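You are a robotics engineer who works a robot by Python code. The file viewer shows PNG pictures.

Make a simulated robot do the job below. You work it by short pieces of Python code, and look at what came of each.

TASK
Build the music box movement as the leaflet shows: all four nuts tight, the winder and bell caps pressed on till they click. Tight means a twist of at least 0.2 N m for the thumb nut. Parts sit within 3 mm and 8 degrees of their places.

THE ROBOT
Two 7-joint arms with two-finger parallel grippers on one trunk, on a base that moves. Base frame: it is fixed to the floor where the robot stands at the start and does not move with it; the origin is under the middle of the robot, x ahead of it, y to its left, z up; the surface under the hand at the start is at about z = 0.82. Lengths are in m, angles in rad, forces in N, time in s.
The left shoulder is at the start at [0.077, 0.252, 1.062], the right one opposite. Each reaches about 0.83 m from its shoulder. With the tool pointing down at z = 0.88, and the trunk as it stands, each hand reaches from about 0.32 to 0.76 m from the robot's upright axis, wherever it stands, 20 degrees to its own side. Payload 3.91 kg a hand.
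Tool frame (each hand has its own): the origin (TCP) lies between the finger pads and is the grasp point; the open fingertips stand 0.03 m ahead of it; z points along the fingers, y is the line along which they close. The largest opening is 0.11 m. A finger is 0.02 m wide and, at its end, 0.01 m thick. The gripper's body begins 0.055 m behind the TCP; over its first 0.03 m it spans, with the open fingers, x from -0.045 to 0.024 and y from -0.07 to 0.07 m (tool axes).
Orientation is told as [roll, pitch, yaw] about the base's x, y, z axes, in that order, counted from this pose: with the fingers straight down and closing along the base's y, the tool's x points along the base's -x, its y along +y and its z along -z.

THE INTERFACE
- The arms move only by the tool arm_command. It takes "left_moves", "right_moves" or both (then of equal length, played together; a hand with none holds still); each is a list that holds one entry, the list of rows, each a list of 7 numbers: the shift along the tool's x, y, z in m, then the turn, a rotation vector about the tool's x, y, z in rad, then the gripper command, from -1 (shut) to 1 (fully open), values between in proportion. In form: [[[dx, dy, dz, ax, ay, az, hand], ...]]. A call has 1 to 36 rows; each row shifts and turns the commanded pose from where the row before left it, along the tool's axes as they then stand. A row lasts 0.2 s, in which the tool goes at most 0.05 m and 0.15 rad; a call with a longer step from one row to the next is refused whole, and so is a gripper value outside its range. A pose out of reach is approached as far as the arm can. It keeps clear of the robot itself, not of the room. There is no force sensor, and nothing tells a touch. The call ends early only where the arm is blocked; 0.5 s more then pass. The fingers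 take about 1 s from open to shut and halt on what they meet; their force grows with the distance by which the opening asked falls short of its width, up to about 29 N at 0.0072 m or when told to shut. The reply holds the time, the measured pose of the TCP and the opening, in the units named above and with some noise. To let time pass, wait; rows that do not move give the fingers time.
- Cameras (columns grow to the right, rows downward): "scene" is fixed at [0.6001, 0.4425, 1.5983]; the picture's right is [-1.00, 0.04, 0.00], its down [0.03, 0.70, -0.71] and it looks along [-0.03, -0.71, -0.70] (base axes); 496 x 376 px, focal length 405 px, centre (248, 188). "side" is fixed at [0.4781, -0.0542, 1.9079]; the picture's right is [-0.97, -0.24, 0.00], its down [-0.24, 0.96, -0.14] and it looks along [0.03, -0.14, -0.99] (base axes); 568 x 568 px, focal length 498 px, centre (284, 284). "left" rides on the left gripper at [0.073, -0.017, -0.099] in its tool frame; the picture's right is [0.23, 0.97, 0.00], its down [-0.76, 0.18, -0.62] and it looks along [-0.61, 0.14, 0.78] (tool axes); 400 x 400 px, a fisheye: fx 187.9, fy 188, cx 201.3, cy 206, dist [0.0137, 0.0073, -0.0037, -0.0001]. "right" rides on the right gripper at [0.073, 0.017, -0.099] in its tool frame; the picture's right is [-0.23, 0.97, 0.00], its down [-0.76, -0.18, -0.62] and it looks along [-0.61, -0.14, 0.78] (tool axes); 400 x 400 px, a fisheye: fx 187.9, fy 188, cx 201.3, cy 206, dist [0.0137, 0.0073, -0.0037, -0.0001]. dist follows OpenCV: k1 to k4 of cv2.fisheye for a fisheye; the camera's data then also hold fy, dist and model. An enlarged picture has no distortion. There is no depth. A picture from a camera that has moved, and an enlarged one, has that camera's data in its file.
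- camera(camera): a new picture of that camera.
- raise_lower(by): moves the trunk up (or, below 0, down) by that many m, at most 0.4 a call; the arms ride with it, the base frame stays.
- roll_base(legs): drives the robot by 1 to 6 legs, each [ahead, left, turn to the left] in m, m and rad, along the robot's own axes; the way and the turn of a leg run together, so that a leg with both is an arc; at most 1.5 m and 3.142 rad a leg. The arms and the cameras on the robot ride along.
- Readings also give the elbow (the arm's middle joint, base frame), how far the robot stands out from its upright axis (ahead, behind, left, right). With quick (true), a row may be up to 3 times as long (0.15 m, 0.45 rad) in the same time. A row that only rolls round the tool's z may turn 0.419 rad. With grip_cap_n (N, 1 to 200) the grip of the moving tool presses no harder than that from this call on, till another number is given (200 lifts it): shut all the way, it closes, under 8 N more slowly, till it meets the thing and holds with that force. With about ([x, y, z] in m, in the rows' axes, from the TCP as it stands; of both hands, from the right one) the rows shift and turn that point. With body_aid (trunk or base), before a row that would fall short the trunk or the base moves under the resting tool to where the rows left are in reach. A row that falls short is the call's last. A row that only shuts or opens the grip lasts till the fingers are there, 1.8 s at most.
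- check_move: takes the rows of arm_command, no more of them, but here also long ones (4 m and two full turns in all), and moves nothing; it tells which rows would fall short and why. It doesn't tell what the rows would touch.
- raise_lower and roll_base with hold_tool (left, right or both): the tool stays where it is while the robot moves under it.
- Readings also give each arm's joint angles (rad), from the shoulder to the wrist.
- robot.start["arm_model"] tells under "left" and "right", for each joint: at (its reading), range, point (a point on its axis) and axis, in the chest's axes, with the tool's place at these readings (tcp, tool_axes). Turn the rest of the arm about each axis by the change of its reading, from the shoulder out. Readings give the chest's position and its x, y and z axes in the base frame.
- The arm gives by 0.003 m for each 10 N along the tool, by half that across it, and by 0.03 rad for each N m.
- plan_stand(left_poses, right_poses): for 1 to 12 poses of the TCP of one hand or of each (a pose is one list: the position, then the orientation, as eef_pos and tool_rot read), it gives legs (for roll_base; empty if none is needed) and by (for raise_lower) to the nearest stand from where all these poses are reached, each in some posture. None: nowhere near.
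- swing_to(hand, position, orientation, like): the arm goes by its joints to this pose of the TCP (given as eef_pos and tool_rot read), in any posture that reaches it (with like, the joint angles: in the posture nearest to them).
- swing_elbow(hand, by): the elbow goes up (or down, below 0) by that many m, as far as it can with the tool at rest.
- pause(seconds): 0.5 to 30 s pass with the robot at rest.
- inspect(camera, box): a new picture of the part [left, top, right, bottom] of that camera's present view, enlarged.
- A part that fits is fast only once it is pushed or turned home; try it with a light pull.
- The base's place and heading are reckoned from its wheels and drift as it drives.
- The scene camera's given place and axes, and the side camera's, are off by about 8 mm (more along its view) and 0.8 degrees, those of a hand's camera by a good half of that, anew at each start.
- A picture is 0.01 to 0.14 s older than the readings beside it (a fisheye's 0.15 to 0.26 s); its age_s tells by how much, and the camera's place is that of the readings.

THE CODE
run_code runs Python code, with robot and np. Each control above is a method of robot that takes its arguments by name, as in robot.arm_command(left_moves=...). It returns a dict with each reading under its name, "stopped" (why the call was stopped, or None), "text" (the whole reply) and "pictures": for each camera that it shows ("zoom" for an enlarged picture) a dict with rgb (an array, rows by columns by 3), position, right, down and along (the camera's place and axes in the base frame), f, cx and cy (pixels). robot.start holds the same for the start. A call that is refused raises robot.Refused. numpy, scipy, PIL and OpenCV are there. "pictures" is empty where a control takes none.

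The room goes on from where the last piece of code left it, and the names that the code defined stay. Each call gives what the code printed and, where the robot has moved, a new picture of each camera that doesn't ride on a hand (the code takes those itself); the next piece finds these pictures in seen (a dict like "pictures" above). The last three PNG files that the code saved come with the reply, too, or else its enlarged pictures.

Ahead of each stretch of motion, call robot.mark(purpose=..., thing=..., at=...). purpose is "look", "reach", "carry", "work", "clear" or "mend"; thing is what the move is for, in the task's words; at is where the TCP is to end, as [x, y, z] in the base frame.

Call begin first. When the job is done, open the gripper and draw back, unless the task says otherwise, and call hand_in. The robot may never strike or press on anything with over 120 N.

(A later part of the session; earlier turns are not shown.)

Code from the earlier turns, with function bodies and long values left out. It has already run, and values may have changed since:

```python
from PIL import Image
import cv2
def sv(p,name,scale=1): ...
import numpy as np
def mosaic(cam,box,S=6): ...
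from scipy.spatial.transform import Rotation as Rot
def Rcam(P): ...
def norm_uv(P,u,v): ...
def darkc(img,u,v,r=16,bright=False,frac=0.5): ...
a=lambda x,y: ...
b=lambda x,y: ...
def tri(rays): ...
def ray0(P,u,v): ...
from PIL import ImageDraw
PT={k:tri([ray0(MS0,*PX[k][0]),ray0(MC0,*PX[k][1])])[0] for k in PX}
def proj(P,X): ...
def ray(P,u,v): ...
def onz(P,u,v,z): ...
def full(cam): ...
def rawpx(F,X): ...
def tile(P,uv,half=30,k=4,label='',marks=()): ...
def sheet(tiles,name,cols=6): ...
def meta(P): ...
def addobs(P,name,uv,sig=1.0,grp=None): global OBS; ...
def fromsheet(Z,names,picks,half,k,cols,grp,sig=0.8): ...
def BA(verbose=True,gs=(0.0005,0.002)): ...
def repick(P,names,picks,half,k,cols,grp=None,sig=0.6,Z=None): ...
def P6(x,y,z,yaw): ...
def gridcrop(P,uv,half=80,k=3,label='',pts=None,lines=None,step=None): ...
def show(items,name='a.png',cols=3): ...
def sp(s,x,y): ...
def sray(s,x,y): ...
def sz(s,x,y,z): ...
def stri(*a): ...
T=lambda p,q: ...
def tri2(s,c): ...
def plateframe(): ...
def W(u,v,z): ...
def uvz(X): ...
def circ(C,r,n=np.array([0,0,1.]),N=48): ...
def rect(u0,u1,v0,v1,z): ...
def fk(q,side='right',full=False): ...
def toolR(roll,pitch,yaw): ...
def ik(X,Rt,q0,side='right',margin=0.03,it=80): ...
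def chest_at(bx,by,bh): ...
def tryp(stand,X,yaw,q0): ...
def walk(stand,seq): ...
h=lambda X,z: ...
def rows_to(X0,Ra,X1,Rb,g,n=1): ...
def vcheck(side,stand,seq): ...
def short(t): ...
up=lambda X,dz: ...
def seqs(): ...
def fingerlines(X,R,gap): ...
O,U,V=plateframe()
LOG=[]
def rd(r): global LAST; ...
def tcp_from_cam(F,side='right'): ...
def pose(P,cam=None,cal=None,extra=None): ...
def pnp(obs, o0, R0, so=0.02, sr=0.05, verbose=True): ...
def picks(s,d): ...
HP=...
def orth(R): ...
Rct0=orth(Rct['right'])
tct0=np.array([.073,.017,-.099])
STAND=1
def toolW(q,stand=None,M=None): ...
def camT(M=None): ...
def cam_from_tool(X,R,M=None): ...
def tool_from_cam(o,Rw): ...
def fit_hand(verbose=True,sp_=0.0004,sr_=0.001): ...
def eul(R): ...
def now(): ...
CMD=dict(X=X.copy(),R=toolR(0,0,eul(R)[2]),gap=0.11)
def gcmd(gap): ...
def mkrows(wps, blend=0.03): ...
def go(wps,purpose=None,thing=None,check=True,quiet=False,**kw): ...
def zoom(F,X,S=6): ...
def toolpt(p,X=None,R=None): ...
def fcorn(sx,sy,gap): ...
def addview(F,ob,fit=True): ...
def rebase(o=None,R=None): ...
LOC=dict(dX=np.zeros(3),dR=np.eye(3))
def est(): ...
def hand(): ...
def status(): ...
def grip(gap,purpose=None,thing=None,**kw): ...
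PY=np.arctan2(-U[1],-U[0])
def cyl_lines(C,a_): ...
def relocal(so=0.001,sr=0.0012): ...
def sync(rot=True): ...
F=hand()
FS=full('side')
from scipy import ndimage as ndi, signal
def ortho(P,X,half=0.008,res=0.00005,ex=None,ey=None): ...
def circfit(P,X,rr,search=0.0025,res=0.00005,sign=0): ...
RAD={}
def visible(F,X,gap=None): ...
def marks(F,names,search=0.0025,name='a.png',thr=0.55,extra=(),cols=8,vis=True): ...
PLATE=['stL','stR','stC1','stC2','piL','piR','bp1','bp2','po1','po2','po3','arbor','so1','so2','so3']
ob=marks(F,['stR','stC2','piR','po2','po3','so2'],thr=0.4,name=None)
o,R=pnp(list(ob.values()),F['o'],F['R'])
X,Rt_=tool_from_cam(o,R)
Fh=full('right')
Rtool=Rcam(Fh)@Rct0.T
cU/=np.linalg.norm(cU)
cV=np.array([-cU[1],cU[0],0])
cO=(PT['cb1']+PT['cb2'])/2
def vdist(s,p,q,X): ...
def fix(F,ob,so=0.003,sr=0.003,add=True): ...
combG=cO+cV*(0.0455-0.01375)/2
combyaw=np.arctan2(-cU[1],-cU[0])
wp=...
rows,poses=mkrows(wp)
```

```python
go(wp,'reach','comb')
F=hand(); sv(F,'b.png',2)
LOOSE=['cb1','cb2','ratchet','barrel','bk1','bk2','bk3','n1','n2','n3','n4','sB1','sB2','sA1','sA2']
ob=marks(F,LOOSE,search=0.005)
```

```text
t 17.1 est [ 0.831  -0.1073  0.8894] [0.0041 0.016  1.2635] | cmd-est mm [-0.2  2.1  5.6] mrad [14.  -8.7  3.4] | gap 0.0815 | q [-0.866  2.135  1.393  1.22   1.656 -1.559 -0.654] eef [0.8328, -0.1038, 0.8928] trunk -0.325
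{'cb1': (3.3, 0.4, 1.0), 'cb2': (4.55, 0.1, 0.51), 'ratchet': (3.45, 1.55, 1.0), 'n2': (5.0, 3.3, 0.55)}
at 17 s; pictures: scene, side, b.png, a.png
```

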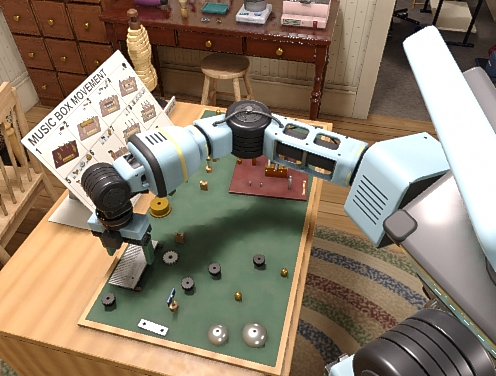

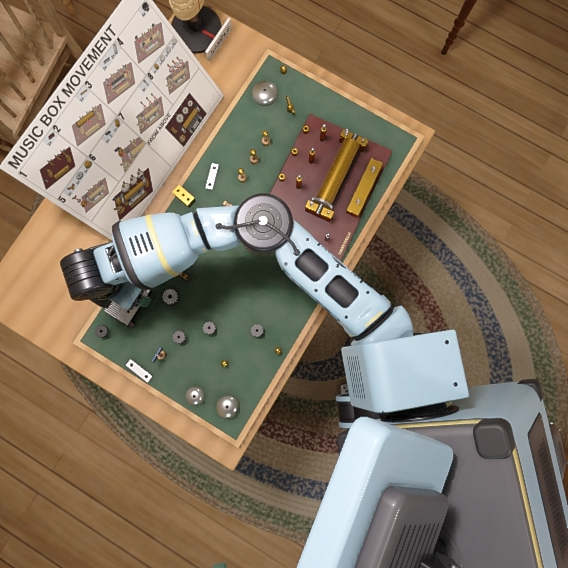

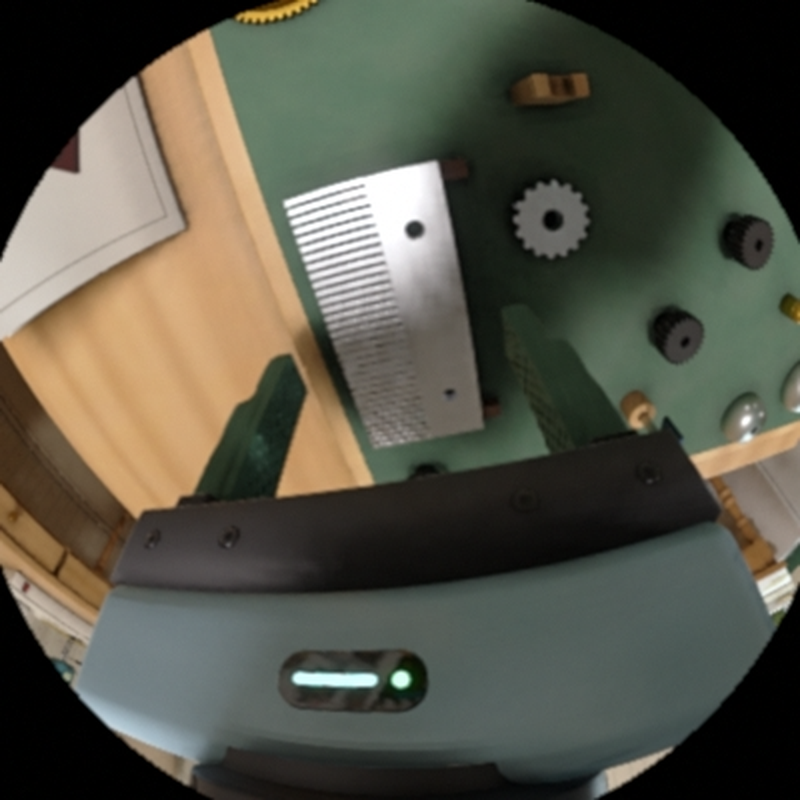

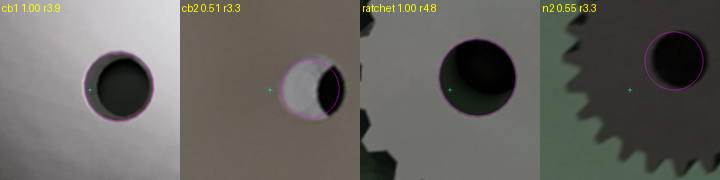

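```python
_vis=visible
MAXANG=66
def visible(F,X,gap=None):
    Xt,Rt_=tool_from_cam(F['o'],F['R']); t,Rc=camT(); p=Rt_.T@(X-Xt); d=p-t; q=d@Rc
    if np.degrees(np.arctan2(np.hypot(q[0],q[1]),q[2]))>MAXANG or d[2]<0.02: return False
    uv=rawpx(F,X)
    if min(uv)<15 or max(uv)>385: return False
    if (t+d*(-0.055-t[2])/d[2])[0]<0.028 and abs((t+d*(-0.055-t[2])/d[2])[1])<0.08: return False
    gap=LAST['right_finger_gap'] if gap is None else gap
    for zz in np.arange(-0.055,min(0.031,p[2]),0.003):
        a_=t+d*(zz-t[2])/d[2]; wd=0.022 if zz<-0.04 else 0.0125
        if abs(a_[0])<wd and gap/2-0.002<abs(a_[1])<gap/2+0.018: return False
    return True
def locate(F,names,search=0.007,thr=0.7,name='a.png',extra=(),so=0.004,sr=0.005):
    import io,contextlib
    with contextlib.redirect_stdout(io.StringIO()):
        ob=marks(F,names,search=search,thr=0.75,name=None)
        if ob: F['o'],F['R']=pnp(list(ob.values()),F['o'],F['R'],so=so,sr=sr*0.6)
    ob=marks(F,names,search=0.0015,thr=thr,name=name,extra=extra)
    fix(F,ob,so=so,sr=sr); return ob
ob=locate(F,['cb1','cb2','ratchet','n2','n3','n4','barrel'])
cl=[[PT[k] for k in ['cbA','cbB','cbC','cbD','cbA']]]
its=[]
for k in ['cbA','cbB','cbC','cbD']:
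    z=zoom(F,PT[k]); its.append(gridcrop(z,proj(z,PT[k]),40,4,k,[PT[k]]))
show(its,'b.png',4)
```

```text
{'cb1': (0.05, 0.05, 1.0), 'cb2': (-0.55, 0.1, 0.53), 'ratchet': (-0.05, -0.1, 1.0), 'n2': (0.1, 0.05, 1.0), 'n3': (-0.0, 0.05, 0.99)}
pnp shift [ 0.0002 -0.0002 -0.0003 -0.0006  0.0017  0.0008] res px [0.3 0.4 0.2 0.1]
FIX [ 0.8313 -0.1047  0.8927] uvz [-0.3303  0.2875  0.8927] eul [0.0075 0.0141 1.2634] true-cmd mm(u,v,z) [-0.55  0.36 -2.26] rot read [0.004, 0.015, 1.26]
at 17 s; pictures: a.png, b.png
```

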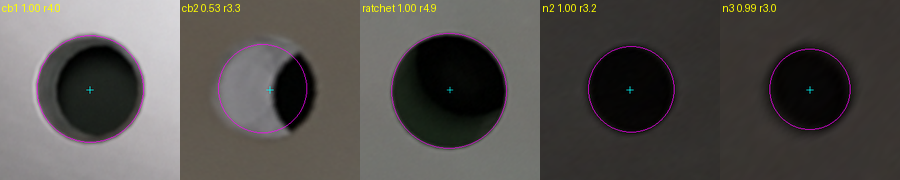

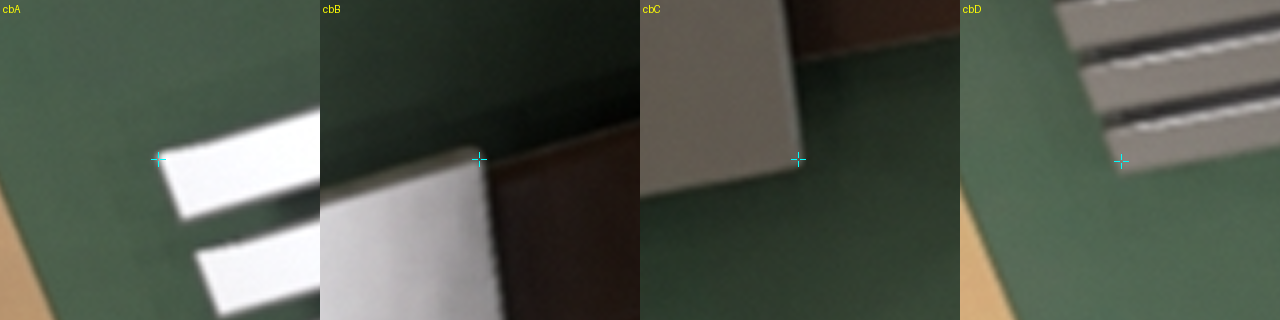

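```python
def est():
    Xf,Rf=now(); Rr=LOC.get('dRr',np.eye(3))@toolR(*LAST['right_tool_rot']); Rf=LOC['dR']@Rf
    return CMD['X'].copy(),Rot.from_rotvec(0.5*Rot.from_matrix(Rr@Rf.T).as_rotvec()).as_matrix()@Rf
def rebase(o,R):
    X,Rt_=tool_from_cam(o,R); CMD['X']=X.copy(); CMD['R']=Rt_.copy()
    Xf,Rf=now(); LOC['dX']=X-Xf; LOC['dR']=Rt_@Rf.T; LOC['dRr']=Rt_@toolR(*LAST['right_tool_rot']).T; LOC['dE']=X-np.array(LAST['right_eef_pos'])
def d3(d): return np.round(np.array([d@U,d@V,d[2]])*1000,1)
def status():
    X,R=est(); print('t %.1f'%LAST['time_s'],'cmd uvz',uvz(CMD['X']),'eul',eul(R),'| fk-cmd',d3(now()[0]+LOC['dX']-X),'eef-cmd',d3(np.array(LAST['right_eef_pos'])+LOC['dE']-X),'rot err',np.round(Rot.from_matrix(R@CMD['R'].T).as_rotvec()*1000,1),'| gap',LAST['right_finger_gap'],'| q',np.round(LAST['right_joint angles'],2))
rebase(F['o'],F['R'])
go([dict(X=h(combG,0.880),yaw=combyaw,gap=0.076,v=0.012),dict(X=h(combG,0.8680),v=0.008)],'reach','comb')
F=hand(); ob=locate(F,['cb1','cb2','ratchet','n2','n3'],search=0.003)
```

```text
t 18.4 cmd uvz [-0.3298  0.2871  0.868 ] eul [-0.0023 -0.0081  1.2715] | fk-cmd [-0.1 -0.4 -0. ] eef-cmd [-0.1  0.9  0.1] rot err [ 7.  -4.6  4.5] | gap 0.0754 | q [-0.9   2.12  1.38  1.24  1.66 -1.48 -0.66]
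{'cb1': (0.1, 0.05, 0.99), 'cb2': (-0.15, -0.0, 0.56), 'ratchet': (-0.05, -0.1, 1.0), 'n2': (0.1, 0.0, 1.0)}
pnp shift [ 0.0001 -0.     -0.0003 -0.0007  0.0012  0.0005] res px [0.5 0.6 0.2]
FIX [ 0.8312 -0.1059  0.8659] uvz [-0.3292  0.2876  0.8659] eul [-0.0008 -0.0096  1.272 ] true-cmd mm(u,v,z) [ 0.62  0.49 -2.05] rot read [-0.007, -0.007, 1.269]
at 18 s; pictures: scene, side, a.png
```

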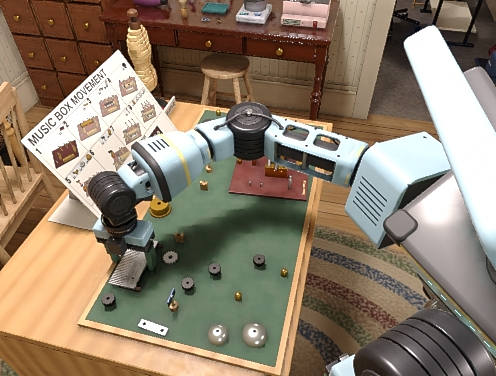

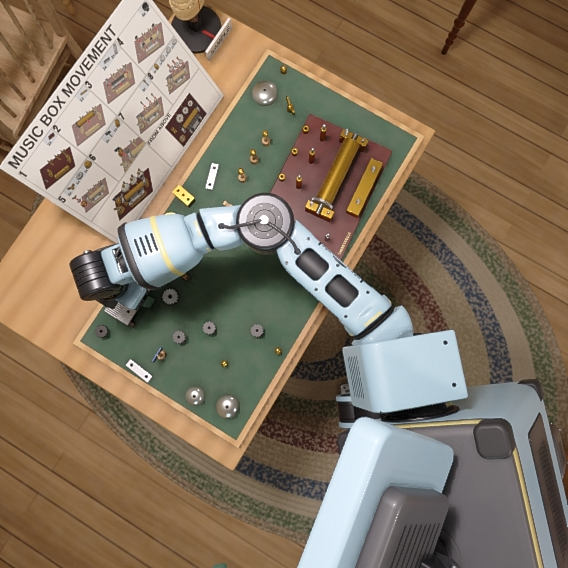

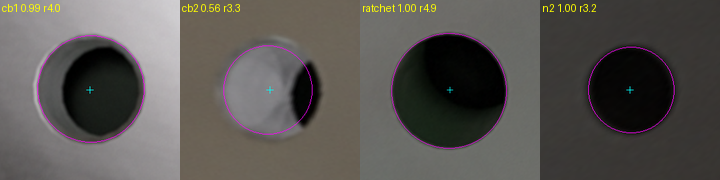

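```python
prevob=HP[-1]['ob']+[(meta(P),u,v,X) for P,u,v,X in picks('b',dict(cbA=(159,152),cbB=(482,158),cbC=(800,165),cbD=(1124,176)))]
o,R=pnp(prevob,HP[-1]['o'],HP[-1]['R']); X,Rt_=tool_from_cam(o,R); print('previous view',X,eul(Rt_))
its=[]
for k in ['cbA','cbB','cbC','cbD']:
    z=zoom(F,PT[k]); its.append(gridcrop(z,proj(z,PT[k]),40,4,k,[PT[k]]))
FC=full('scene'); L=fingerlines(CMD['X'],CMD['R'],0.0754)
for s_ in (1,-1):
    Xf=CMD['X']+CMD['R']@np.array([0,s_*0.04,0.027]); z=zoom(FC,Xf); its.append(gridcrop(z,proj(z,Xf),40,4,'scene',None,L))
for s_ in (1,-1):
    Xf=CMD['X']+CMD['R']@np.array([0,s_*0.036,0.027]); z=zoom(F,Xf); its.append(gridcrop(z,proj(z,Xf),160,1,'hand',None,L))
show(its,'b.png',4)
```

```text
pnp shift [ 0.0008  0.0005 -0.0001  0.0052  0.0024  0.001 ] res px [0.9 0.4 0.5 0.5 1.2 0.1 0.6 1.4]
previous view [ 0.8316 -0.1045  0.8923] [0.0111 0.0186 1.2642]
at 18 s; pictures: b.png
```

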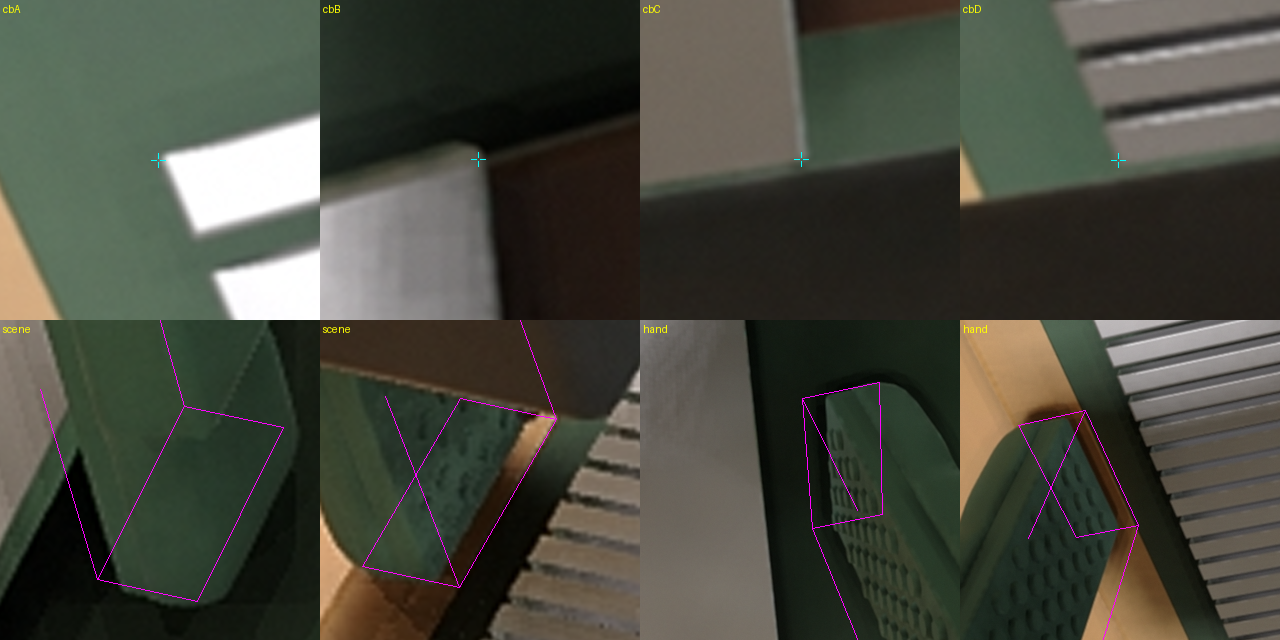

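```python
_mk=mkrows
def mkrows(wps,blend=0.03):
    rows,poses=_mk(wps,blend)
    gs=[CMD['gap']]
    for w in wps: gs.append(w.get('gap',gs[-1]))
    # step changes of the grip: take the segment's end value as soon as it starts to change
    j=0
    for i,(X,R,g) in enumerate(poses):
        while j<len(gs)-1 and (abs(gs[j+1]-gs[j])<1e-9 or (g-gs[j])*(gs[j+1]-gs[j])>1e-12): j+=1
        rows[i][6]=gcmd(gs[j]); poses[i]=(X,R,gs[j])
    return rows,poses
go([dict(X=h(combG,0.8680),R=toolR(0.0,-0.003,combyaw+0.001),v=0.004)],'reach','comb')
grip(0.0,grip_cap_n=18)
F=hand(); ob=locate(F,['cb1','ratchet','n2','n3'],search=0.003)
its=[]
for k in ['cbA','cbB']:
    z=zoom(F,PT[k]); its.append(gridcrop(z,proj(z,PT[k]),40,8,k,[PT[k]]))
L=fingerlines(CMD['X'],CMD['R'],LAST['right_finger_gap'])
for s_ in (1,-1):
    Xf=CMD['X']+CMD['R']@np.array([0,s_*0.03,0.027]); z=zoom(F,Xf); its.append(gridcrop(z,proj(z,Xf),160,2,'hand',None,L))
show(its,'b.png',2)
```

```text
t 19.1 cmd uvz [-0.3298  0.2871  0.868 ] eul [-0.0015 -0.0003  1.2656] | fk-cmd [-0.6 -0.1 -0.7] eef-cmd [ 0.1 -0.6  0.6] rot err [-3.  -0.6 -2.3] | gap 0.0754 | q [-0.9   2.12  1.38  1.25  1.65 -1.49 -0.64]
t 20.0 cmd uvz [-0.3298  0.2871  0.868 ] eul [-0.0012  0.0001  1.2646] | fk-cmd [-0.4 -0.2 -0.7] eef-cmd [ 0.1 -0.8  0.7] rot err [-3.3 -0.2 -3.3] | gap 0.0594 | q [-0.9   2.12  1.38  1.25  1.65 -1.49 -0.64]
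{'cb1': (-0.0, 0.05, 1.0), 'ratchet': (-0.1, -0.1, 1.0), 'n2': (0.1, 0.05, 1.0)}
pnp shift [ 0.0001 -0.0002 -0.0003 -0.001   0.0014  0.001 ] res px [0.4 0.5 0.2]
FIX [ 0.831  -0.1046  0.8666] uvz [-0.3304  0.2871  0.8666] eul [ 0.0017 -0.0026  1.2635] true-cmd mm(u,v,z) [-0.66  0.   -1.4 ] rot read [-0.006, 0.002, 1.261]
at 20 s; pictures: scene, side, a.png, b.png
```

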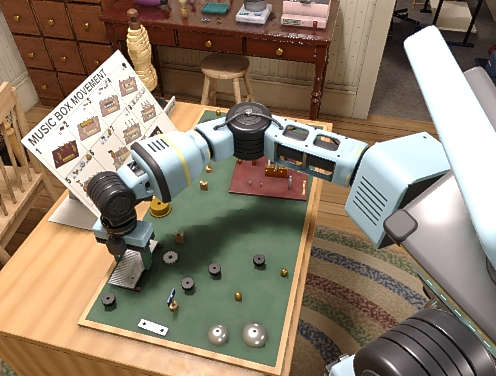

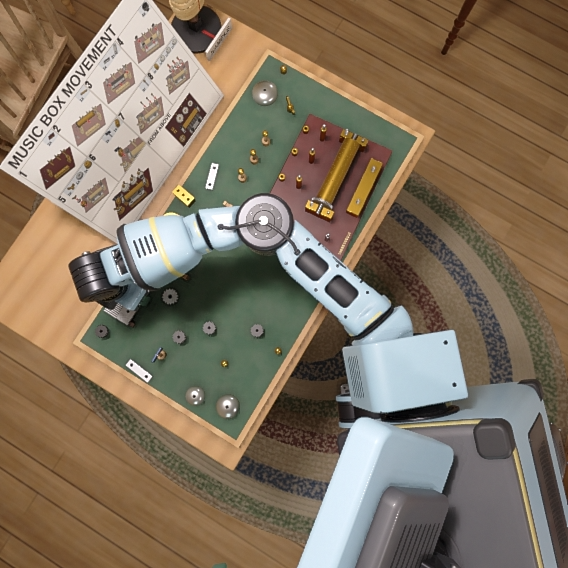

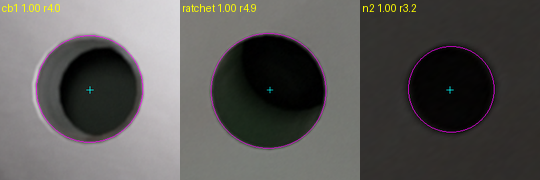

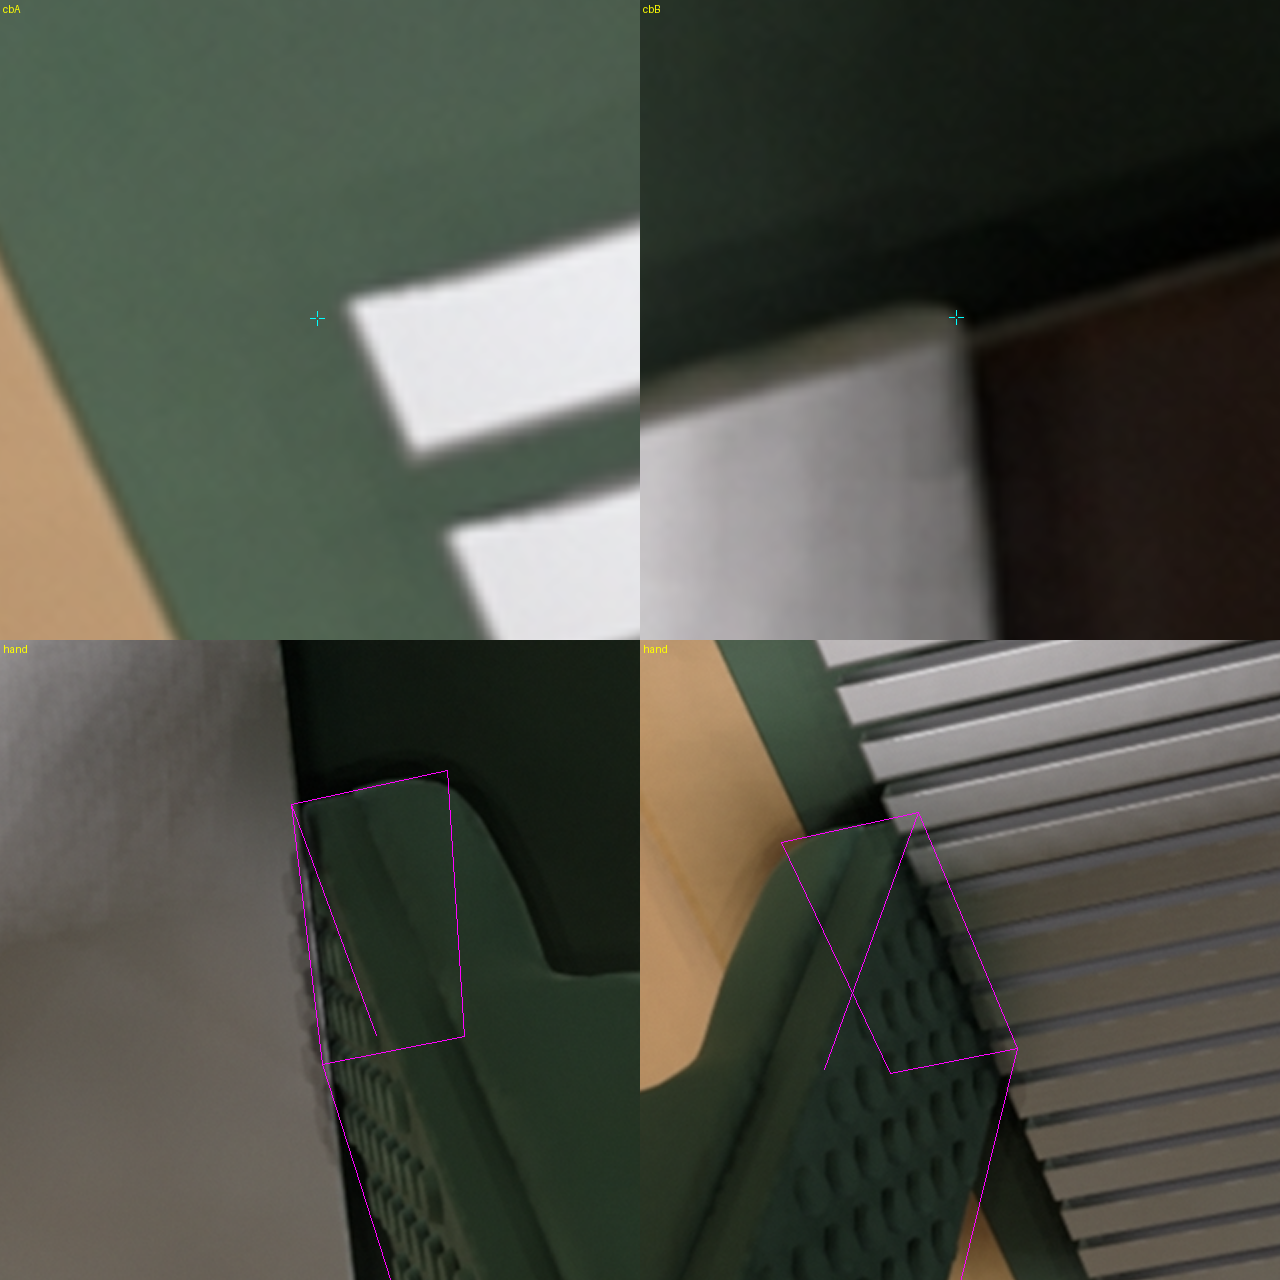

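```python
HELD={}
def hold(name,Xp,Rp): HELD[name]=(CMD['R'].T@(Xp-CMD['X']),CMD['R'].T@Rp)
def tool_for(name,Xp,Rp):
    t,Rr=HELD[name]; R=Rp@Rr.T; return Xp-R@t,R
def part_now(name):
    t,Rr=HELD[name]; return CMD['X']+CMD['R']@t,CMD['R']@Rr
Zv=np.array([0,0,1.]); RP=np.array([U,V,Zv]).T
hold('comb',cO,np.array([cU,cV,Zv]).T); print(HELD['comb'])
TH=np.radians(8); Rcomb=Rot.from_rotvec(U*TH).as_matrix()@RP
cmid=(PT['stC1']+PT['stC2'])/2-V*0.0005
Xh,Rh=tool_for('comb',h(cmid,0.901),Rcomb); print(Xh,eul(Rh))
go([dict(X=h(CMD['X'],0.885),v=0.012,b=0),dict(X=h(CMD['X'],0.975),b=0.04),dict(X=h(Xh,0.985),R=Rh,b=0.04),dict(X=Xh,v=0.025)],'carry','comb')
F=hand(); sv(F,'b.png',2)
ob=locate(F,['stR','piR','po2','po3','so2','so3','so1','po1'])
```

```text
(array([0.0008, 0.0158, 0.024 ]), array([[ 1.    , -0.0035, -0.0026],
       [-0.0034, -1.    ,  0.0017],
       [-0.0026, -0.0016, -1.    ]]))
[ 0.4107 -0.4481  0.927 ] [-0.138  -0.003   1.3625]
t 24.5 cmd uvz [ 0.0916 -0.0543  0.927 ] eul [-0.1308 -0.0078  1.3628] | fk-cmd [ 1.5  0.  -3.4] eef-cmd [ 0.8 -2.  -2.3] rot err [6.2 6.  0.3] | gap 0.0593 | q [-0.82  0.52  1.76  2.08  1.55 -1.76 -1.52]
{'stR': (-0.0, 0.15, 1.0), 'piR': (-0.05, -0.05, 0.99), 'po2': (-0.05, 0.05, 0.95), 'po3': (0.15, -0.2, 0.92), 'so2': (0.0, -0.85, 0.65), 'so3': (0.45, 1.45, 0.41), 'so1': (0.1, -1.3, 0.59)}
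pnp shift [-0.0002 -0.0001 -0.0003 -0.0006 -0.0008 -0.0018] res px [0.5 0.2 0.3 0.6]
FIX [ 0.4094 -0.4515  0.9302] uvz [ 0.0951 -0.0549  0.9302] eul [-0.1335 -0.0065  1.3662] true-cmd mm(u,v,z) [ 3.52 -0.61  3.23] rot read [-0.139, 0.0, 1.36]
at 24 s; pictures: scene, side, b.png, a.png
```

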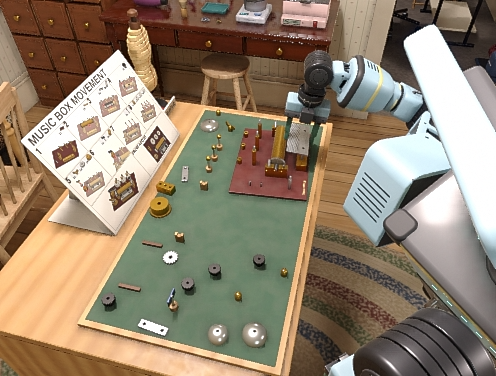

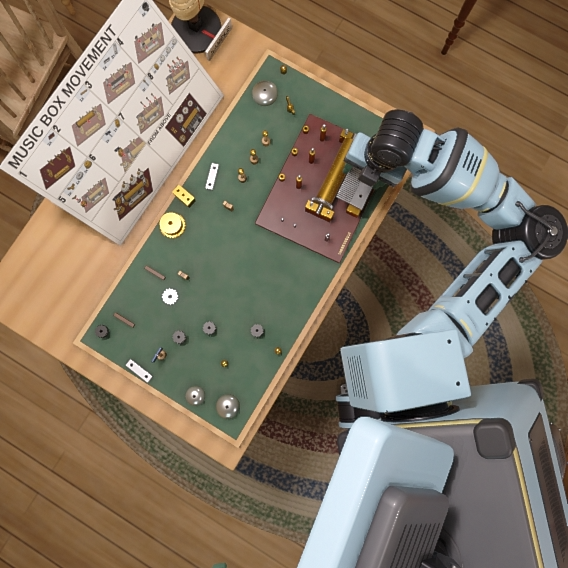

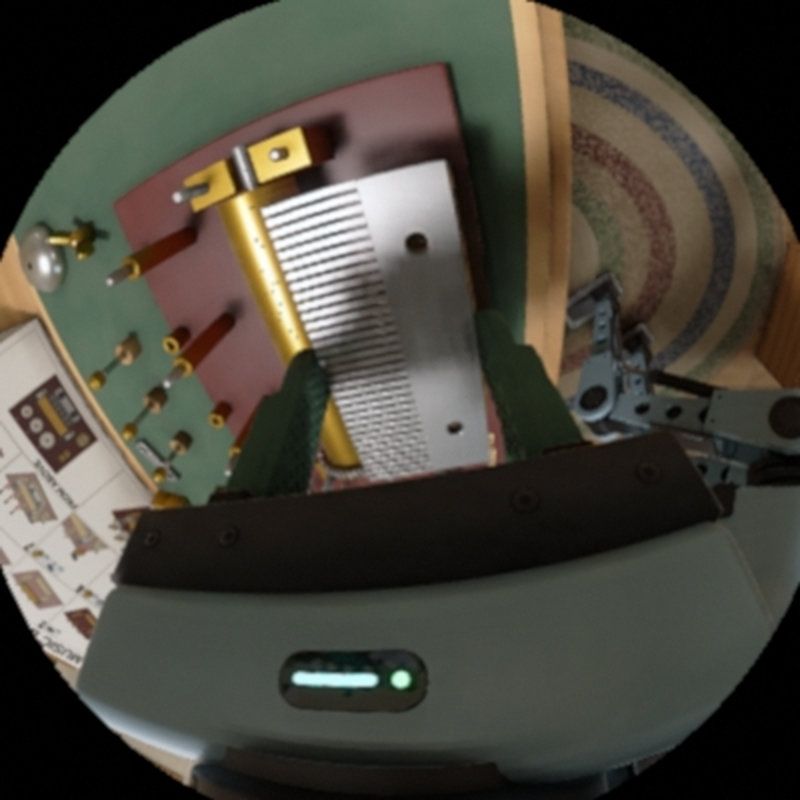

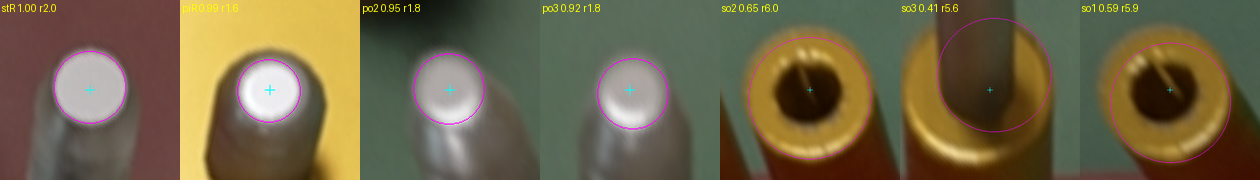

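```python
def meas(pts,cams,rr,search=0.002,name='a.png',cols=8):
    ts=[];res={}
    for lab,X in pts.items():
        rays=[]
        for P in cams:
            z=zoom(P,X); Xc,sc,r,im=circfit(z,X,rr,search); im=im.resize((180,180),Image.LANCZOS)
            ImageDraw.Draw(im).text((2,2),'%s %s %.2f r%.1f'%(lab,P['cam'],sc,r*1000),fill=(255,255,0)); ts.append(im)
            print(lab,P['cam'],'offset',d3(Xc-X),'score %.2f'%sc)
            if sc>0.7: rays.append(ray(z,*proj(z,Xc))); res[(lab,P['cam'])]=Xc
        if len(rays)>1:
            Xt,e=tri(rays); res[lab]=Xt; print(' ',lab,'tri',uvz(Xt),'pred',uvz(X),'err %.2f'%(e*1000))
    if name: sheet(ts,name,cols)
    return res
FC=full('scene');FS=full('side')
Xc_,Rc_=part_now('comb'); print(uvz(Xc_))
m=meas(dict(h1=Xc_+Rc_[:,0]*0.04,h2=Xc_-Rc_[:,0]*0.04),[F,FC,FS],(0.0035,0.0043))
```

```text
[ 0.0957 -0.0674  0.9043]
h1 right offset [0.1 0.2 0. ] score 0.90
h1 scene offset [-0.6 -1.6  0. ] score 0.17
h1 side offset [ 2.  -1.8  0. ] score 0.25
h2 right offset [0.6 0.2 0. ] score 0.94
h2 scene offset [-0.  2.  0.] score 0.18
h2 side offset [-2.   0.6  0. ] score 0.96
  h2 tri [ 0.0544 -0.067   0.9024] pred [ 0.0557 -0.0675  0.9044] err 0.03
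at 24 s; pictures: a.png
```

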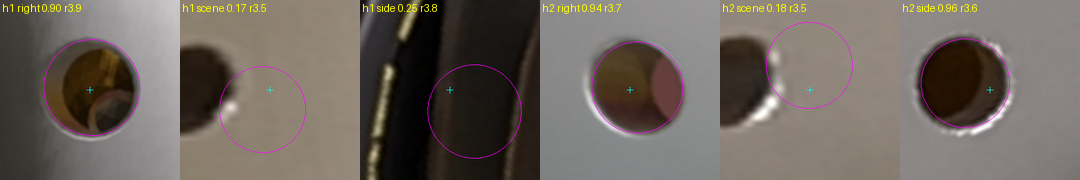

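```python
m=meas(dict(h1=Xc_+Rc_[:,0]*0.04-[0,0,.002]-U*0.001,h2=Xc_-Rc_[:,0]*0.04-[0,0,.002]-U*0.001),[F,FC,FS],(0.0035,0.0043),search=0.003)
for hp in HP: 
    X,Rt_=tool_from_cam(hp['o'],hp['R']); Xf,Rf=toolW(hp['q'],hp['stand']); print(len(hp['ob']),X,'pnp-fk',d3(X-Xf),'eef-pnp',d3(hp['eef']-X) if 'eef' in hp else '')
```

```text
h1 right offset [0.7 0.6 0. ] score 0.90
h1 scene offset [-3.  0.  0.] score 0.97
h1 side offset [-2.6  0.9  0. ] score 0.40
  h1 tri [ 0.1348 -0.0668  0.8999] pred [ 0.1347 -0.0672  0.9021] err 0.45
h2 right offset [-0.3  0.5  0. ] score 0.92
h2 scene offset [-3.   0.6  0. ] score 0.94
h2 side offset [-0.7  0.5  0. ] score 0.99
  h2 tri [ 0.0538 -0.0669  0.9013] pred [ 0.0547 -0.0675  0.9024] err 0.56
22 [ 0.441  -0.378   1.1178] pnp-fk [ 0. -0. -0.] eef-pnp 
16 [ 0.6563 -0.064   1.1174] pnp-fk [ 0.2 -0.8  0.4] eef-pnp 
10 [ 0.7099 -0.2509  0.9479] pnp-fk [-0.2  0.5 -0.5] eef-pnp [-3.3  0.3  3.3]
8 [ 0.4612 -0.4554  0.9217] pnp-fk [-0.1 -0.1 -0.1] eef-pnp [-3.9  0.6  1.6]
6 [ 0.4658 -0.4567  0.8886] pnp-fk [ 1.1 -0.6  1. ] eef-pnp [-2.8 -0.7  0.1]
4 [ 0.8313 -0.1047  0.8927] pnp-fk [-1.5 -0.8  4.3] eef-pnp [-1.2  1.2  0.1]
4 [ 0.4094 -0.4515  0.9302] pnp-fk [ 1.  -0.3  8.2] eef-pnp [-3.9 -0.5 -1.1]
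at 24 s; pictures: a.png
```

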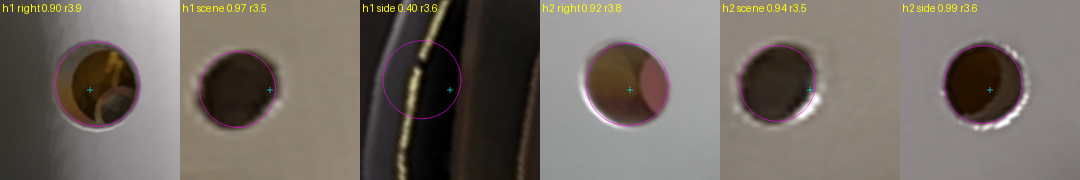

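```python
_=marks(FC,['stL','piL','po1','po2','po3','bp1','arbor','stR'],search=0.003,name=None)
_=marks(FS,['stL','piL','po1','po2','po3','bp1','arbor','stR'],search=0.003,name=None)
print(meta(FC)); print(meta(F))
def comb_lines(Xc,Rc):
    P_=lambda u,v,z=0:Xc+Rc@np.array([u,v,z])
    return [[P_(.0648,.0455),P_(.0648,-.0138),P_(-.0648,-.0138),P_(-.0648,.0455),P_(.0648,.0455)],circ(P_(.04,0),.0039,Rc[:,2]),circ(P_(-.04,0),.0039,Rc[:,2])]
L=comb_lines(Xc_,Rc_)+fingerlines(CMD['X'],CMD['R'],0.061)+[circ(PT[k],0.002) for k in ['stC1','stC2','stR','piR','stL','piL']]
its=[]
for P,Xf,S in [(FC,Xc_+V*0.016,6),(FS,Xc_-U*0.04+V*0.016,6),(F,Xc_+U*0.05+V*0.02,2.5),(F,Xc_-U*0.03+V*0.015,3)]:
    z=zoom(P,Xf,S); its.append(gridcrop(z,proj(z,Xf),175,2,P['cam'],None,L))
show(its,'a.png',2)
```

```text
{'stL': (0.2, -0.15, 0.67), 'piL': (-0.25, 0.1, 0.89), 'po1': (-0.3, -0.1, 0.8), 'po2': (-0.3, -0.2, 0.77), 'po3': (-1.65, 0.25, 0.69), 'bp1': (-0.15, 0.05, 0.95), 'arbor': (-0.1, -0.1, 0.88), 'stR': (0.1, 0.0, 0.69)}
{'stL': (-0.05, -0.1, 0.99), 'piL': (-0.15, -0.15, 0.98), 'po1': (-0.1, -0.2, 0.97), 'po2': (-0.1, -0.15, 0.94), 'po3': (0.05, -0.05, 0.95), 'bp1': (-0.15, -0.05, 0.99), 'arbor': (0.05, -0.15, 0.98), 'stR': (-0.1, -0.05, 0.98)}
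{'position': array([0.6001, 0.4425, 1.5983]), 'right': array([-0.9991,  0.0416,  0.    ]), 'down': array([ 0.0292,  0.7003, -0.7133]), 'along': array([-0.0297, -0.7126, -0.7009]), 'f': 405.3, 'cx': 248.0, 'cy': 188.0, 'age_s': 0.101, 'cam': 'scene'}
{'position': array([ 0.3657, -0.5122,  1.0245]), 'right': array([-0.8945,  0.4258, -0.1358]), 'down': array([0.2492, 0.7274, 0.6394]), 'along': array([ 0.3711,  0.5381, -0.7568]), 'f': 187.9, 'cx': 201.3, 'cy': 206.0, 'fy': 188.0, 'dist': array([ 0.0137,  0.0073, -0.0037, -0.0001]), 'model': 'fisheye', 'age_s': 0.218, 'cam': 'right', 'q': array([-0.817,  0.52 ,  1.759,  2.082,  1.553, -1.761, -1.518]), 'o': array([ 0.3662, -0.5138,  1.0226]), 'R': array([[-0.9   ,  0.2443,  0.3609],
       [ 0.4175,  0.7208,  0.5532],
       [-0.125 ,  0.6486, -0.7508]])}
at 24 s; pictures: a.png
```

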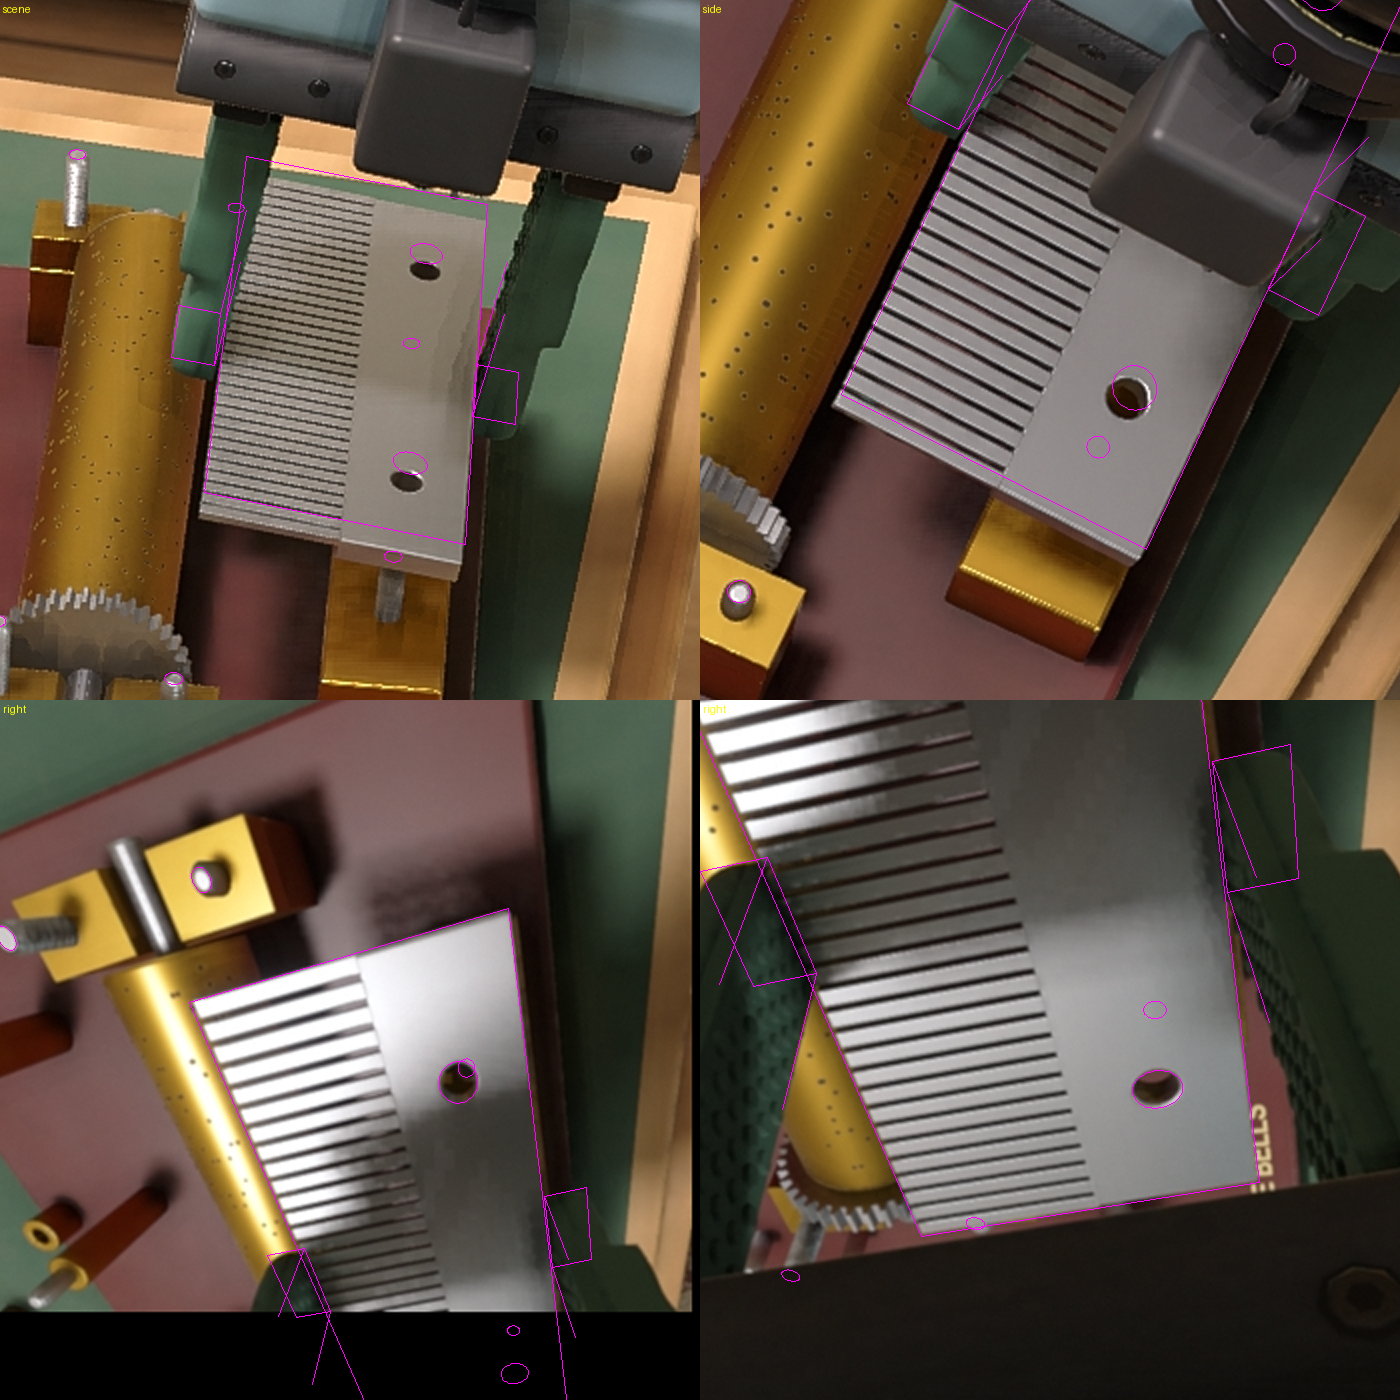

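```python
r=rd(robot.pause(seconds=0.5)); status()
HP[:]=[HP[0],HP[4]]
F=hand(); ob=locate(F,['stR','piR','po2','po3','so2','so1','po1'])
FC=full('scene');FS=full('side')
Xc_,Rc_=part_now('comb'); print(uvz(Xc_))
m=meas(dict(h1=Xc_+Rc_[:,0]*0.04,h2=Xc_-Rc_[:,0]*0.04),[F,FC,FS],(0.0035,0.0043),search=0.003,name='b.png')
```

```text
t 25.0 cmd uvz [ 0.0951 -0.0549  0.9302] eul [-0.1326 -0.0045  1.3656] | fk-cmd [ 0.4 -0.5  0.6] eef-cmd [-0.1  0.2  0.4] rot err [-1.7  1.3 -0.7] | gap 0.0593 | q [-0.82  0.52  1.76  2.08  1.55 -1.76 -1.52]
{'stR': (-0.0, 0.2, 1.0), 'piR': (0.0, 0.0, 0.99), 'po2': (-0.05, 0.05, 0.95), 'po3': (0.15, -0.15, 0.91), 'so2': (0.05, -0.9, 0.63), 'so1': (0.25, -1.45, 0.59)}
pnp shift [-0.0002 -0.     -0.0003 -0.0007 -0.001  -0.0014] res px [0.5 0.1 0.3 0.6]
FIX [ 0.4089 -0.4514  0.9283] uvz [ 0.0951 -0.0555  0.9283] eul [-0.1353 -0.0053  1.3654] true-cmd mm(u,v,z) [ 0.02 -0.56 -1.91] rot read [-0.139, 0.002, 1.36]
[ 0.0957 -0.0679  0.9024]
h1 right offset [0.1 0.2 0. ] score 0.91
h1 scene offset [-3.   0.5  0. ] score 0.95
h1 side offset [ 2.7 -2.7  0. ] score 0.33
  h1 tri [ 0.1354 -0.0673  0.9003] pred [ 0.1357 -0.0678  0.9023] err 0.02
h2 right offset [0.6 0.2 0. ] score 0.94
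h2 scene offset [-3.   1.2  0. ] score 0.66
h2 side offset [-1.8  1.   0. ] score 0.99
  h2 tri [ 0.0546 -0.0672  0.9006] pred [ 0.0557 -0.068   0.9024] err 0.27
at 25 s; pictures: scene, side, a.png, b.png
```

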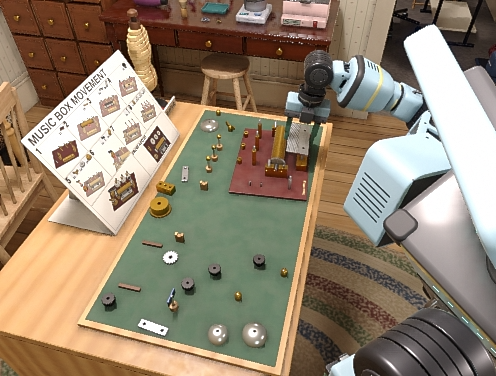

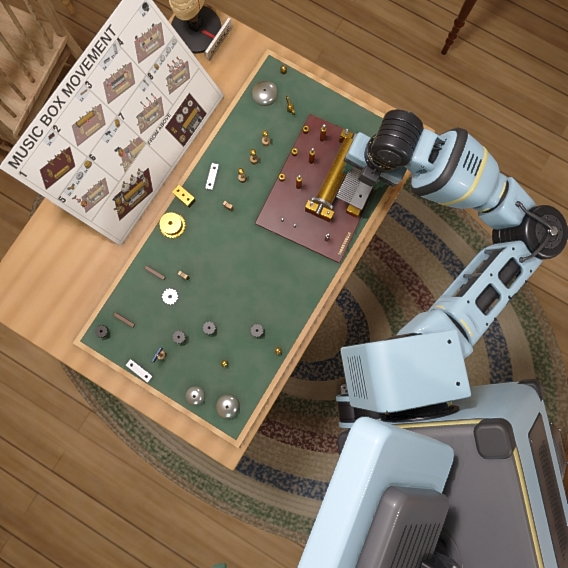

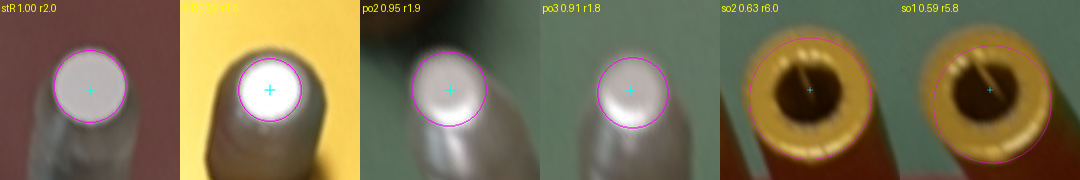

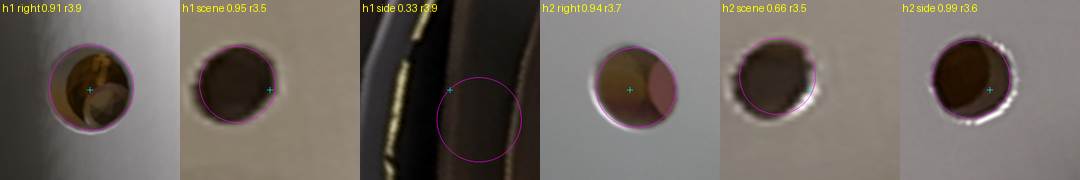

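```python
Xc2=h(W(0.0949,-0.0672,0),0.9003)
cs=[Xc2+Rc_@np.array(p) for p in [(-.0648,.0455,0),(-.0648,-.0138,0)]]
Xt_=CMD['X']-[0,0,0.001]; ft=Xt_+CMD['R']@np.array([-.01,-0.035,0.03]); L=fingerlines(Xt_,CMD['R'],0.061)
its=[]
for P in (FC,FS):
    for Xf in cs+[ft]:
        z=zoom(P,Xf); its.append(gridcrop(z,proj(z,Xf),40,5,P['cam'],[Xf],L))
show(its,'a.png',3)
```

```text
at 25 s; pictures: a.png
```

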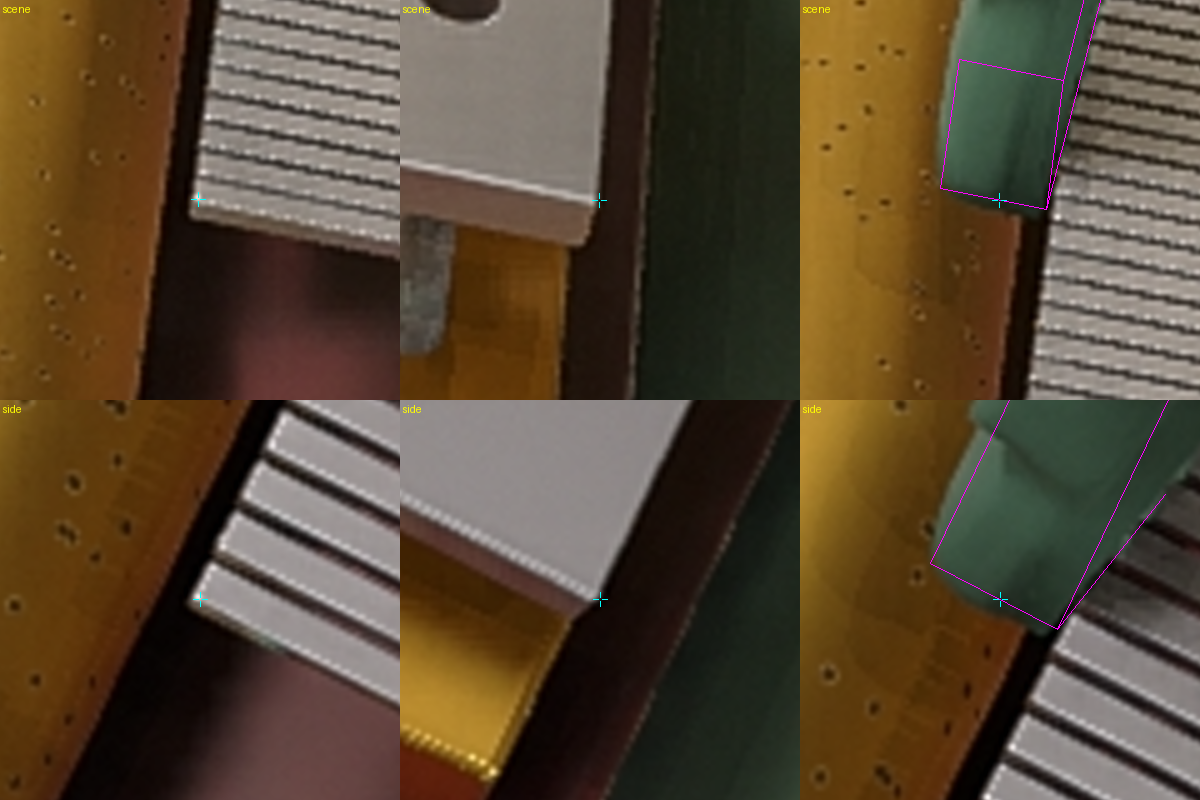

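```python
def settle():
    rd(robot.pause(seconds=0.5)); status()
CMD['X']=CMD['X']-[0,0,0.0017]; LOC['dX']-=[0,0,0.0017]; LOC['dE']-=[0,0,0.0017]
hold('comb',W(0.0949,-0.0669,0.9000),Rc_)
Xh,Rh=tool_for('comb',h(cmid,0.8885),Rcomb)
go([dict(X=Xh,R=Rh,v=0.005)],'carry','comb',quiet=True); settle()
F=hand(); FC=full('scene');FS=full('side')
Xc_,Rc_=part_now('comb'); print(uvz(Xc_))
m=meas(dict(h1=Xc_+Rc_[:,0]*0.04,h2=Xc_-Rc_[:,0]*0.04),[FC,FS],(0.0034,0.0042),search=0.003,name='b.png')
ob=marks(F,['stR','piR','po2','po3'])
its=[]
for k,sg in (('stC2',1),('stC1',-1)):
    Xf=Xc_+sg*Rc_[:,0]*0.04; z=zoom(F,Xf); its.append(gridcrop(z,proj(z,Xf),80,3,k,None,comb_lines(Xc_,Rc_)+[circ(PT[k],0.002)]))
z=zoom(FS,PT['stC1']); its.append(gridcrop(z,proj(z,PT['stC1']),40,6,'side',None,comb_lines(Xc_,Rc_)+[circ(PT['stC1'],0.002)]))
show(its,'c.png',3)
```

```text
t 26.5 cmd uvz [ 0.0924 -0.0553  0.9151] eul [-0.1444 -0.0069  1.3657] | fk-cmd [-2.5  0.9  0.2] eef-cmd [-0.8  0.1 -1.2] rot err [ 2.5 -7.1  3.1] | gap 0.0593 | q [-0.8   0.51  1.73  2.1   1.53 -1.74 -1.51]
[ 0.0922 -0.0666  0.8885]
h1 scene offset [-1.8  0.   0. ] score 0.92
h1 side offset [ 0.8 -3.   0. ] score 0.26
h2 scene offset [-1.8  0.4  0. ] score 0.93
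h2 side offset [-2.2  0.4  0. ] score 0.99
  h2 tri [ 0.0499 -0.0663  0.8889] pred [ 0.0522 -0.0666  0.8885] err 0.01
{'stR': (1.8, -1.55, 1.0), 'piR': (1.8, -1.05, 0.99), 'po2': (2.5, -2.5, 0.83), 'po3': (2.05, -2.5, 0.81)}
at 26 s; pictures: scene, side, b.png, a.png, c.png
```

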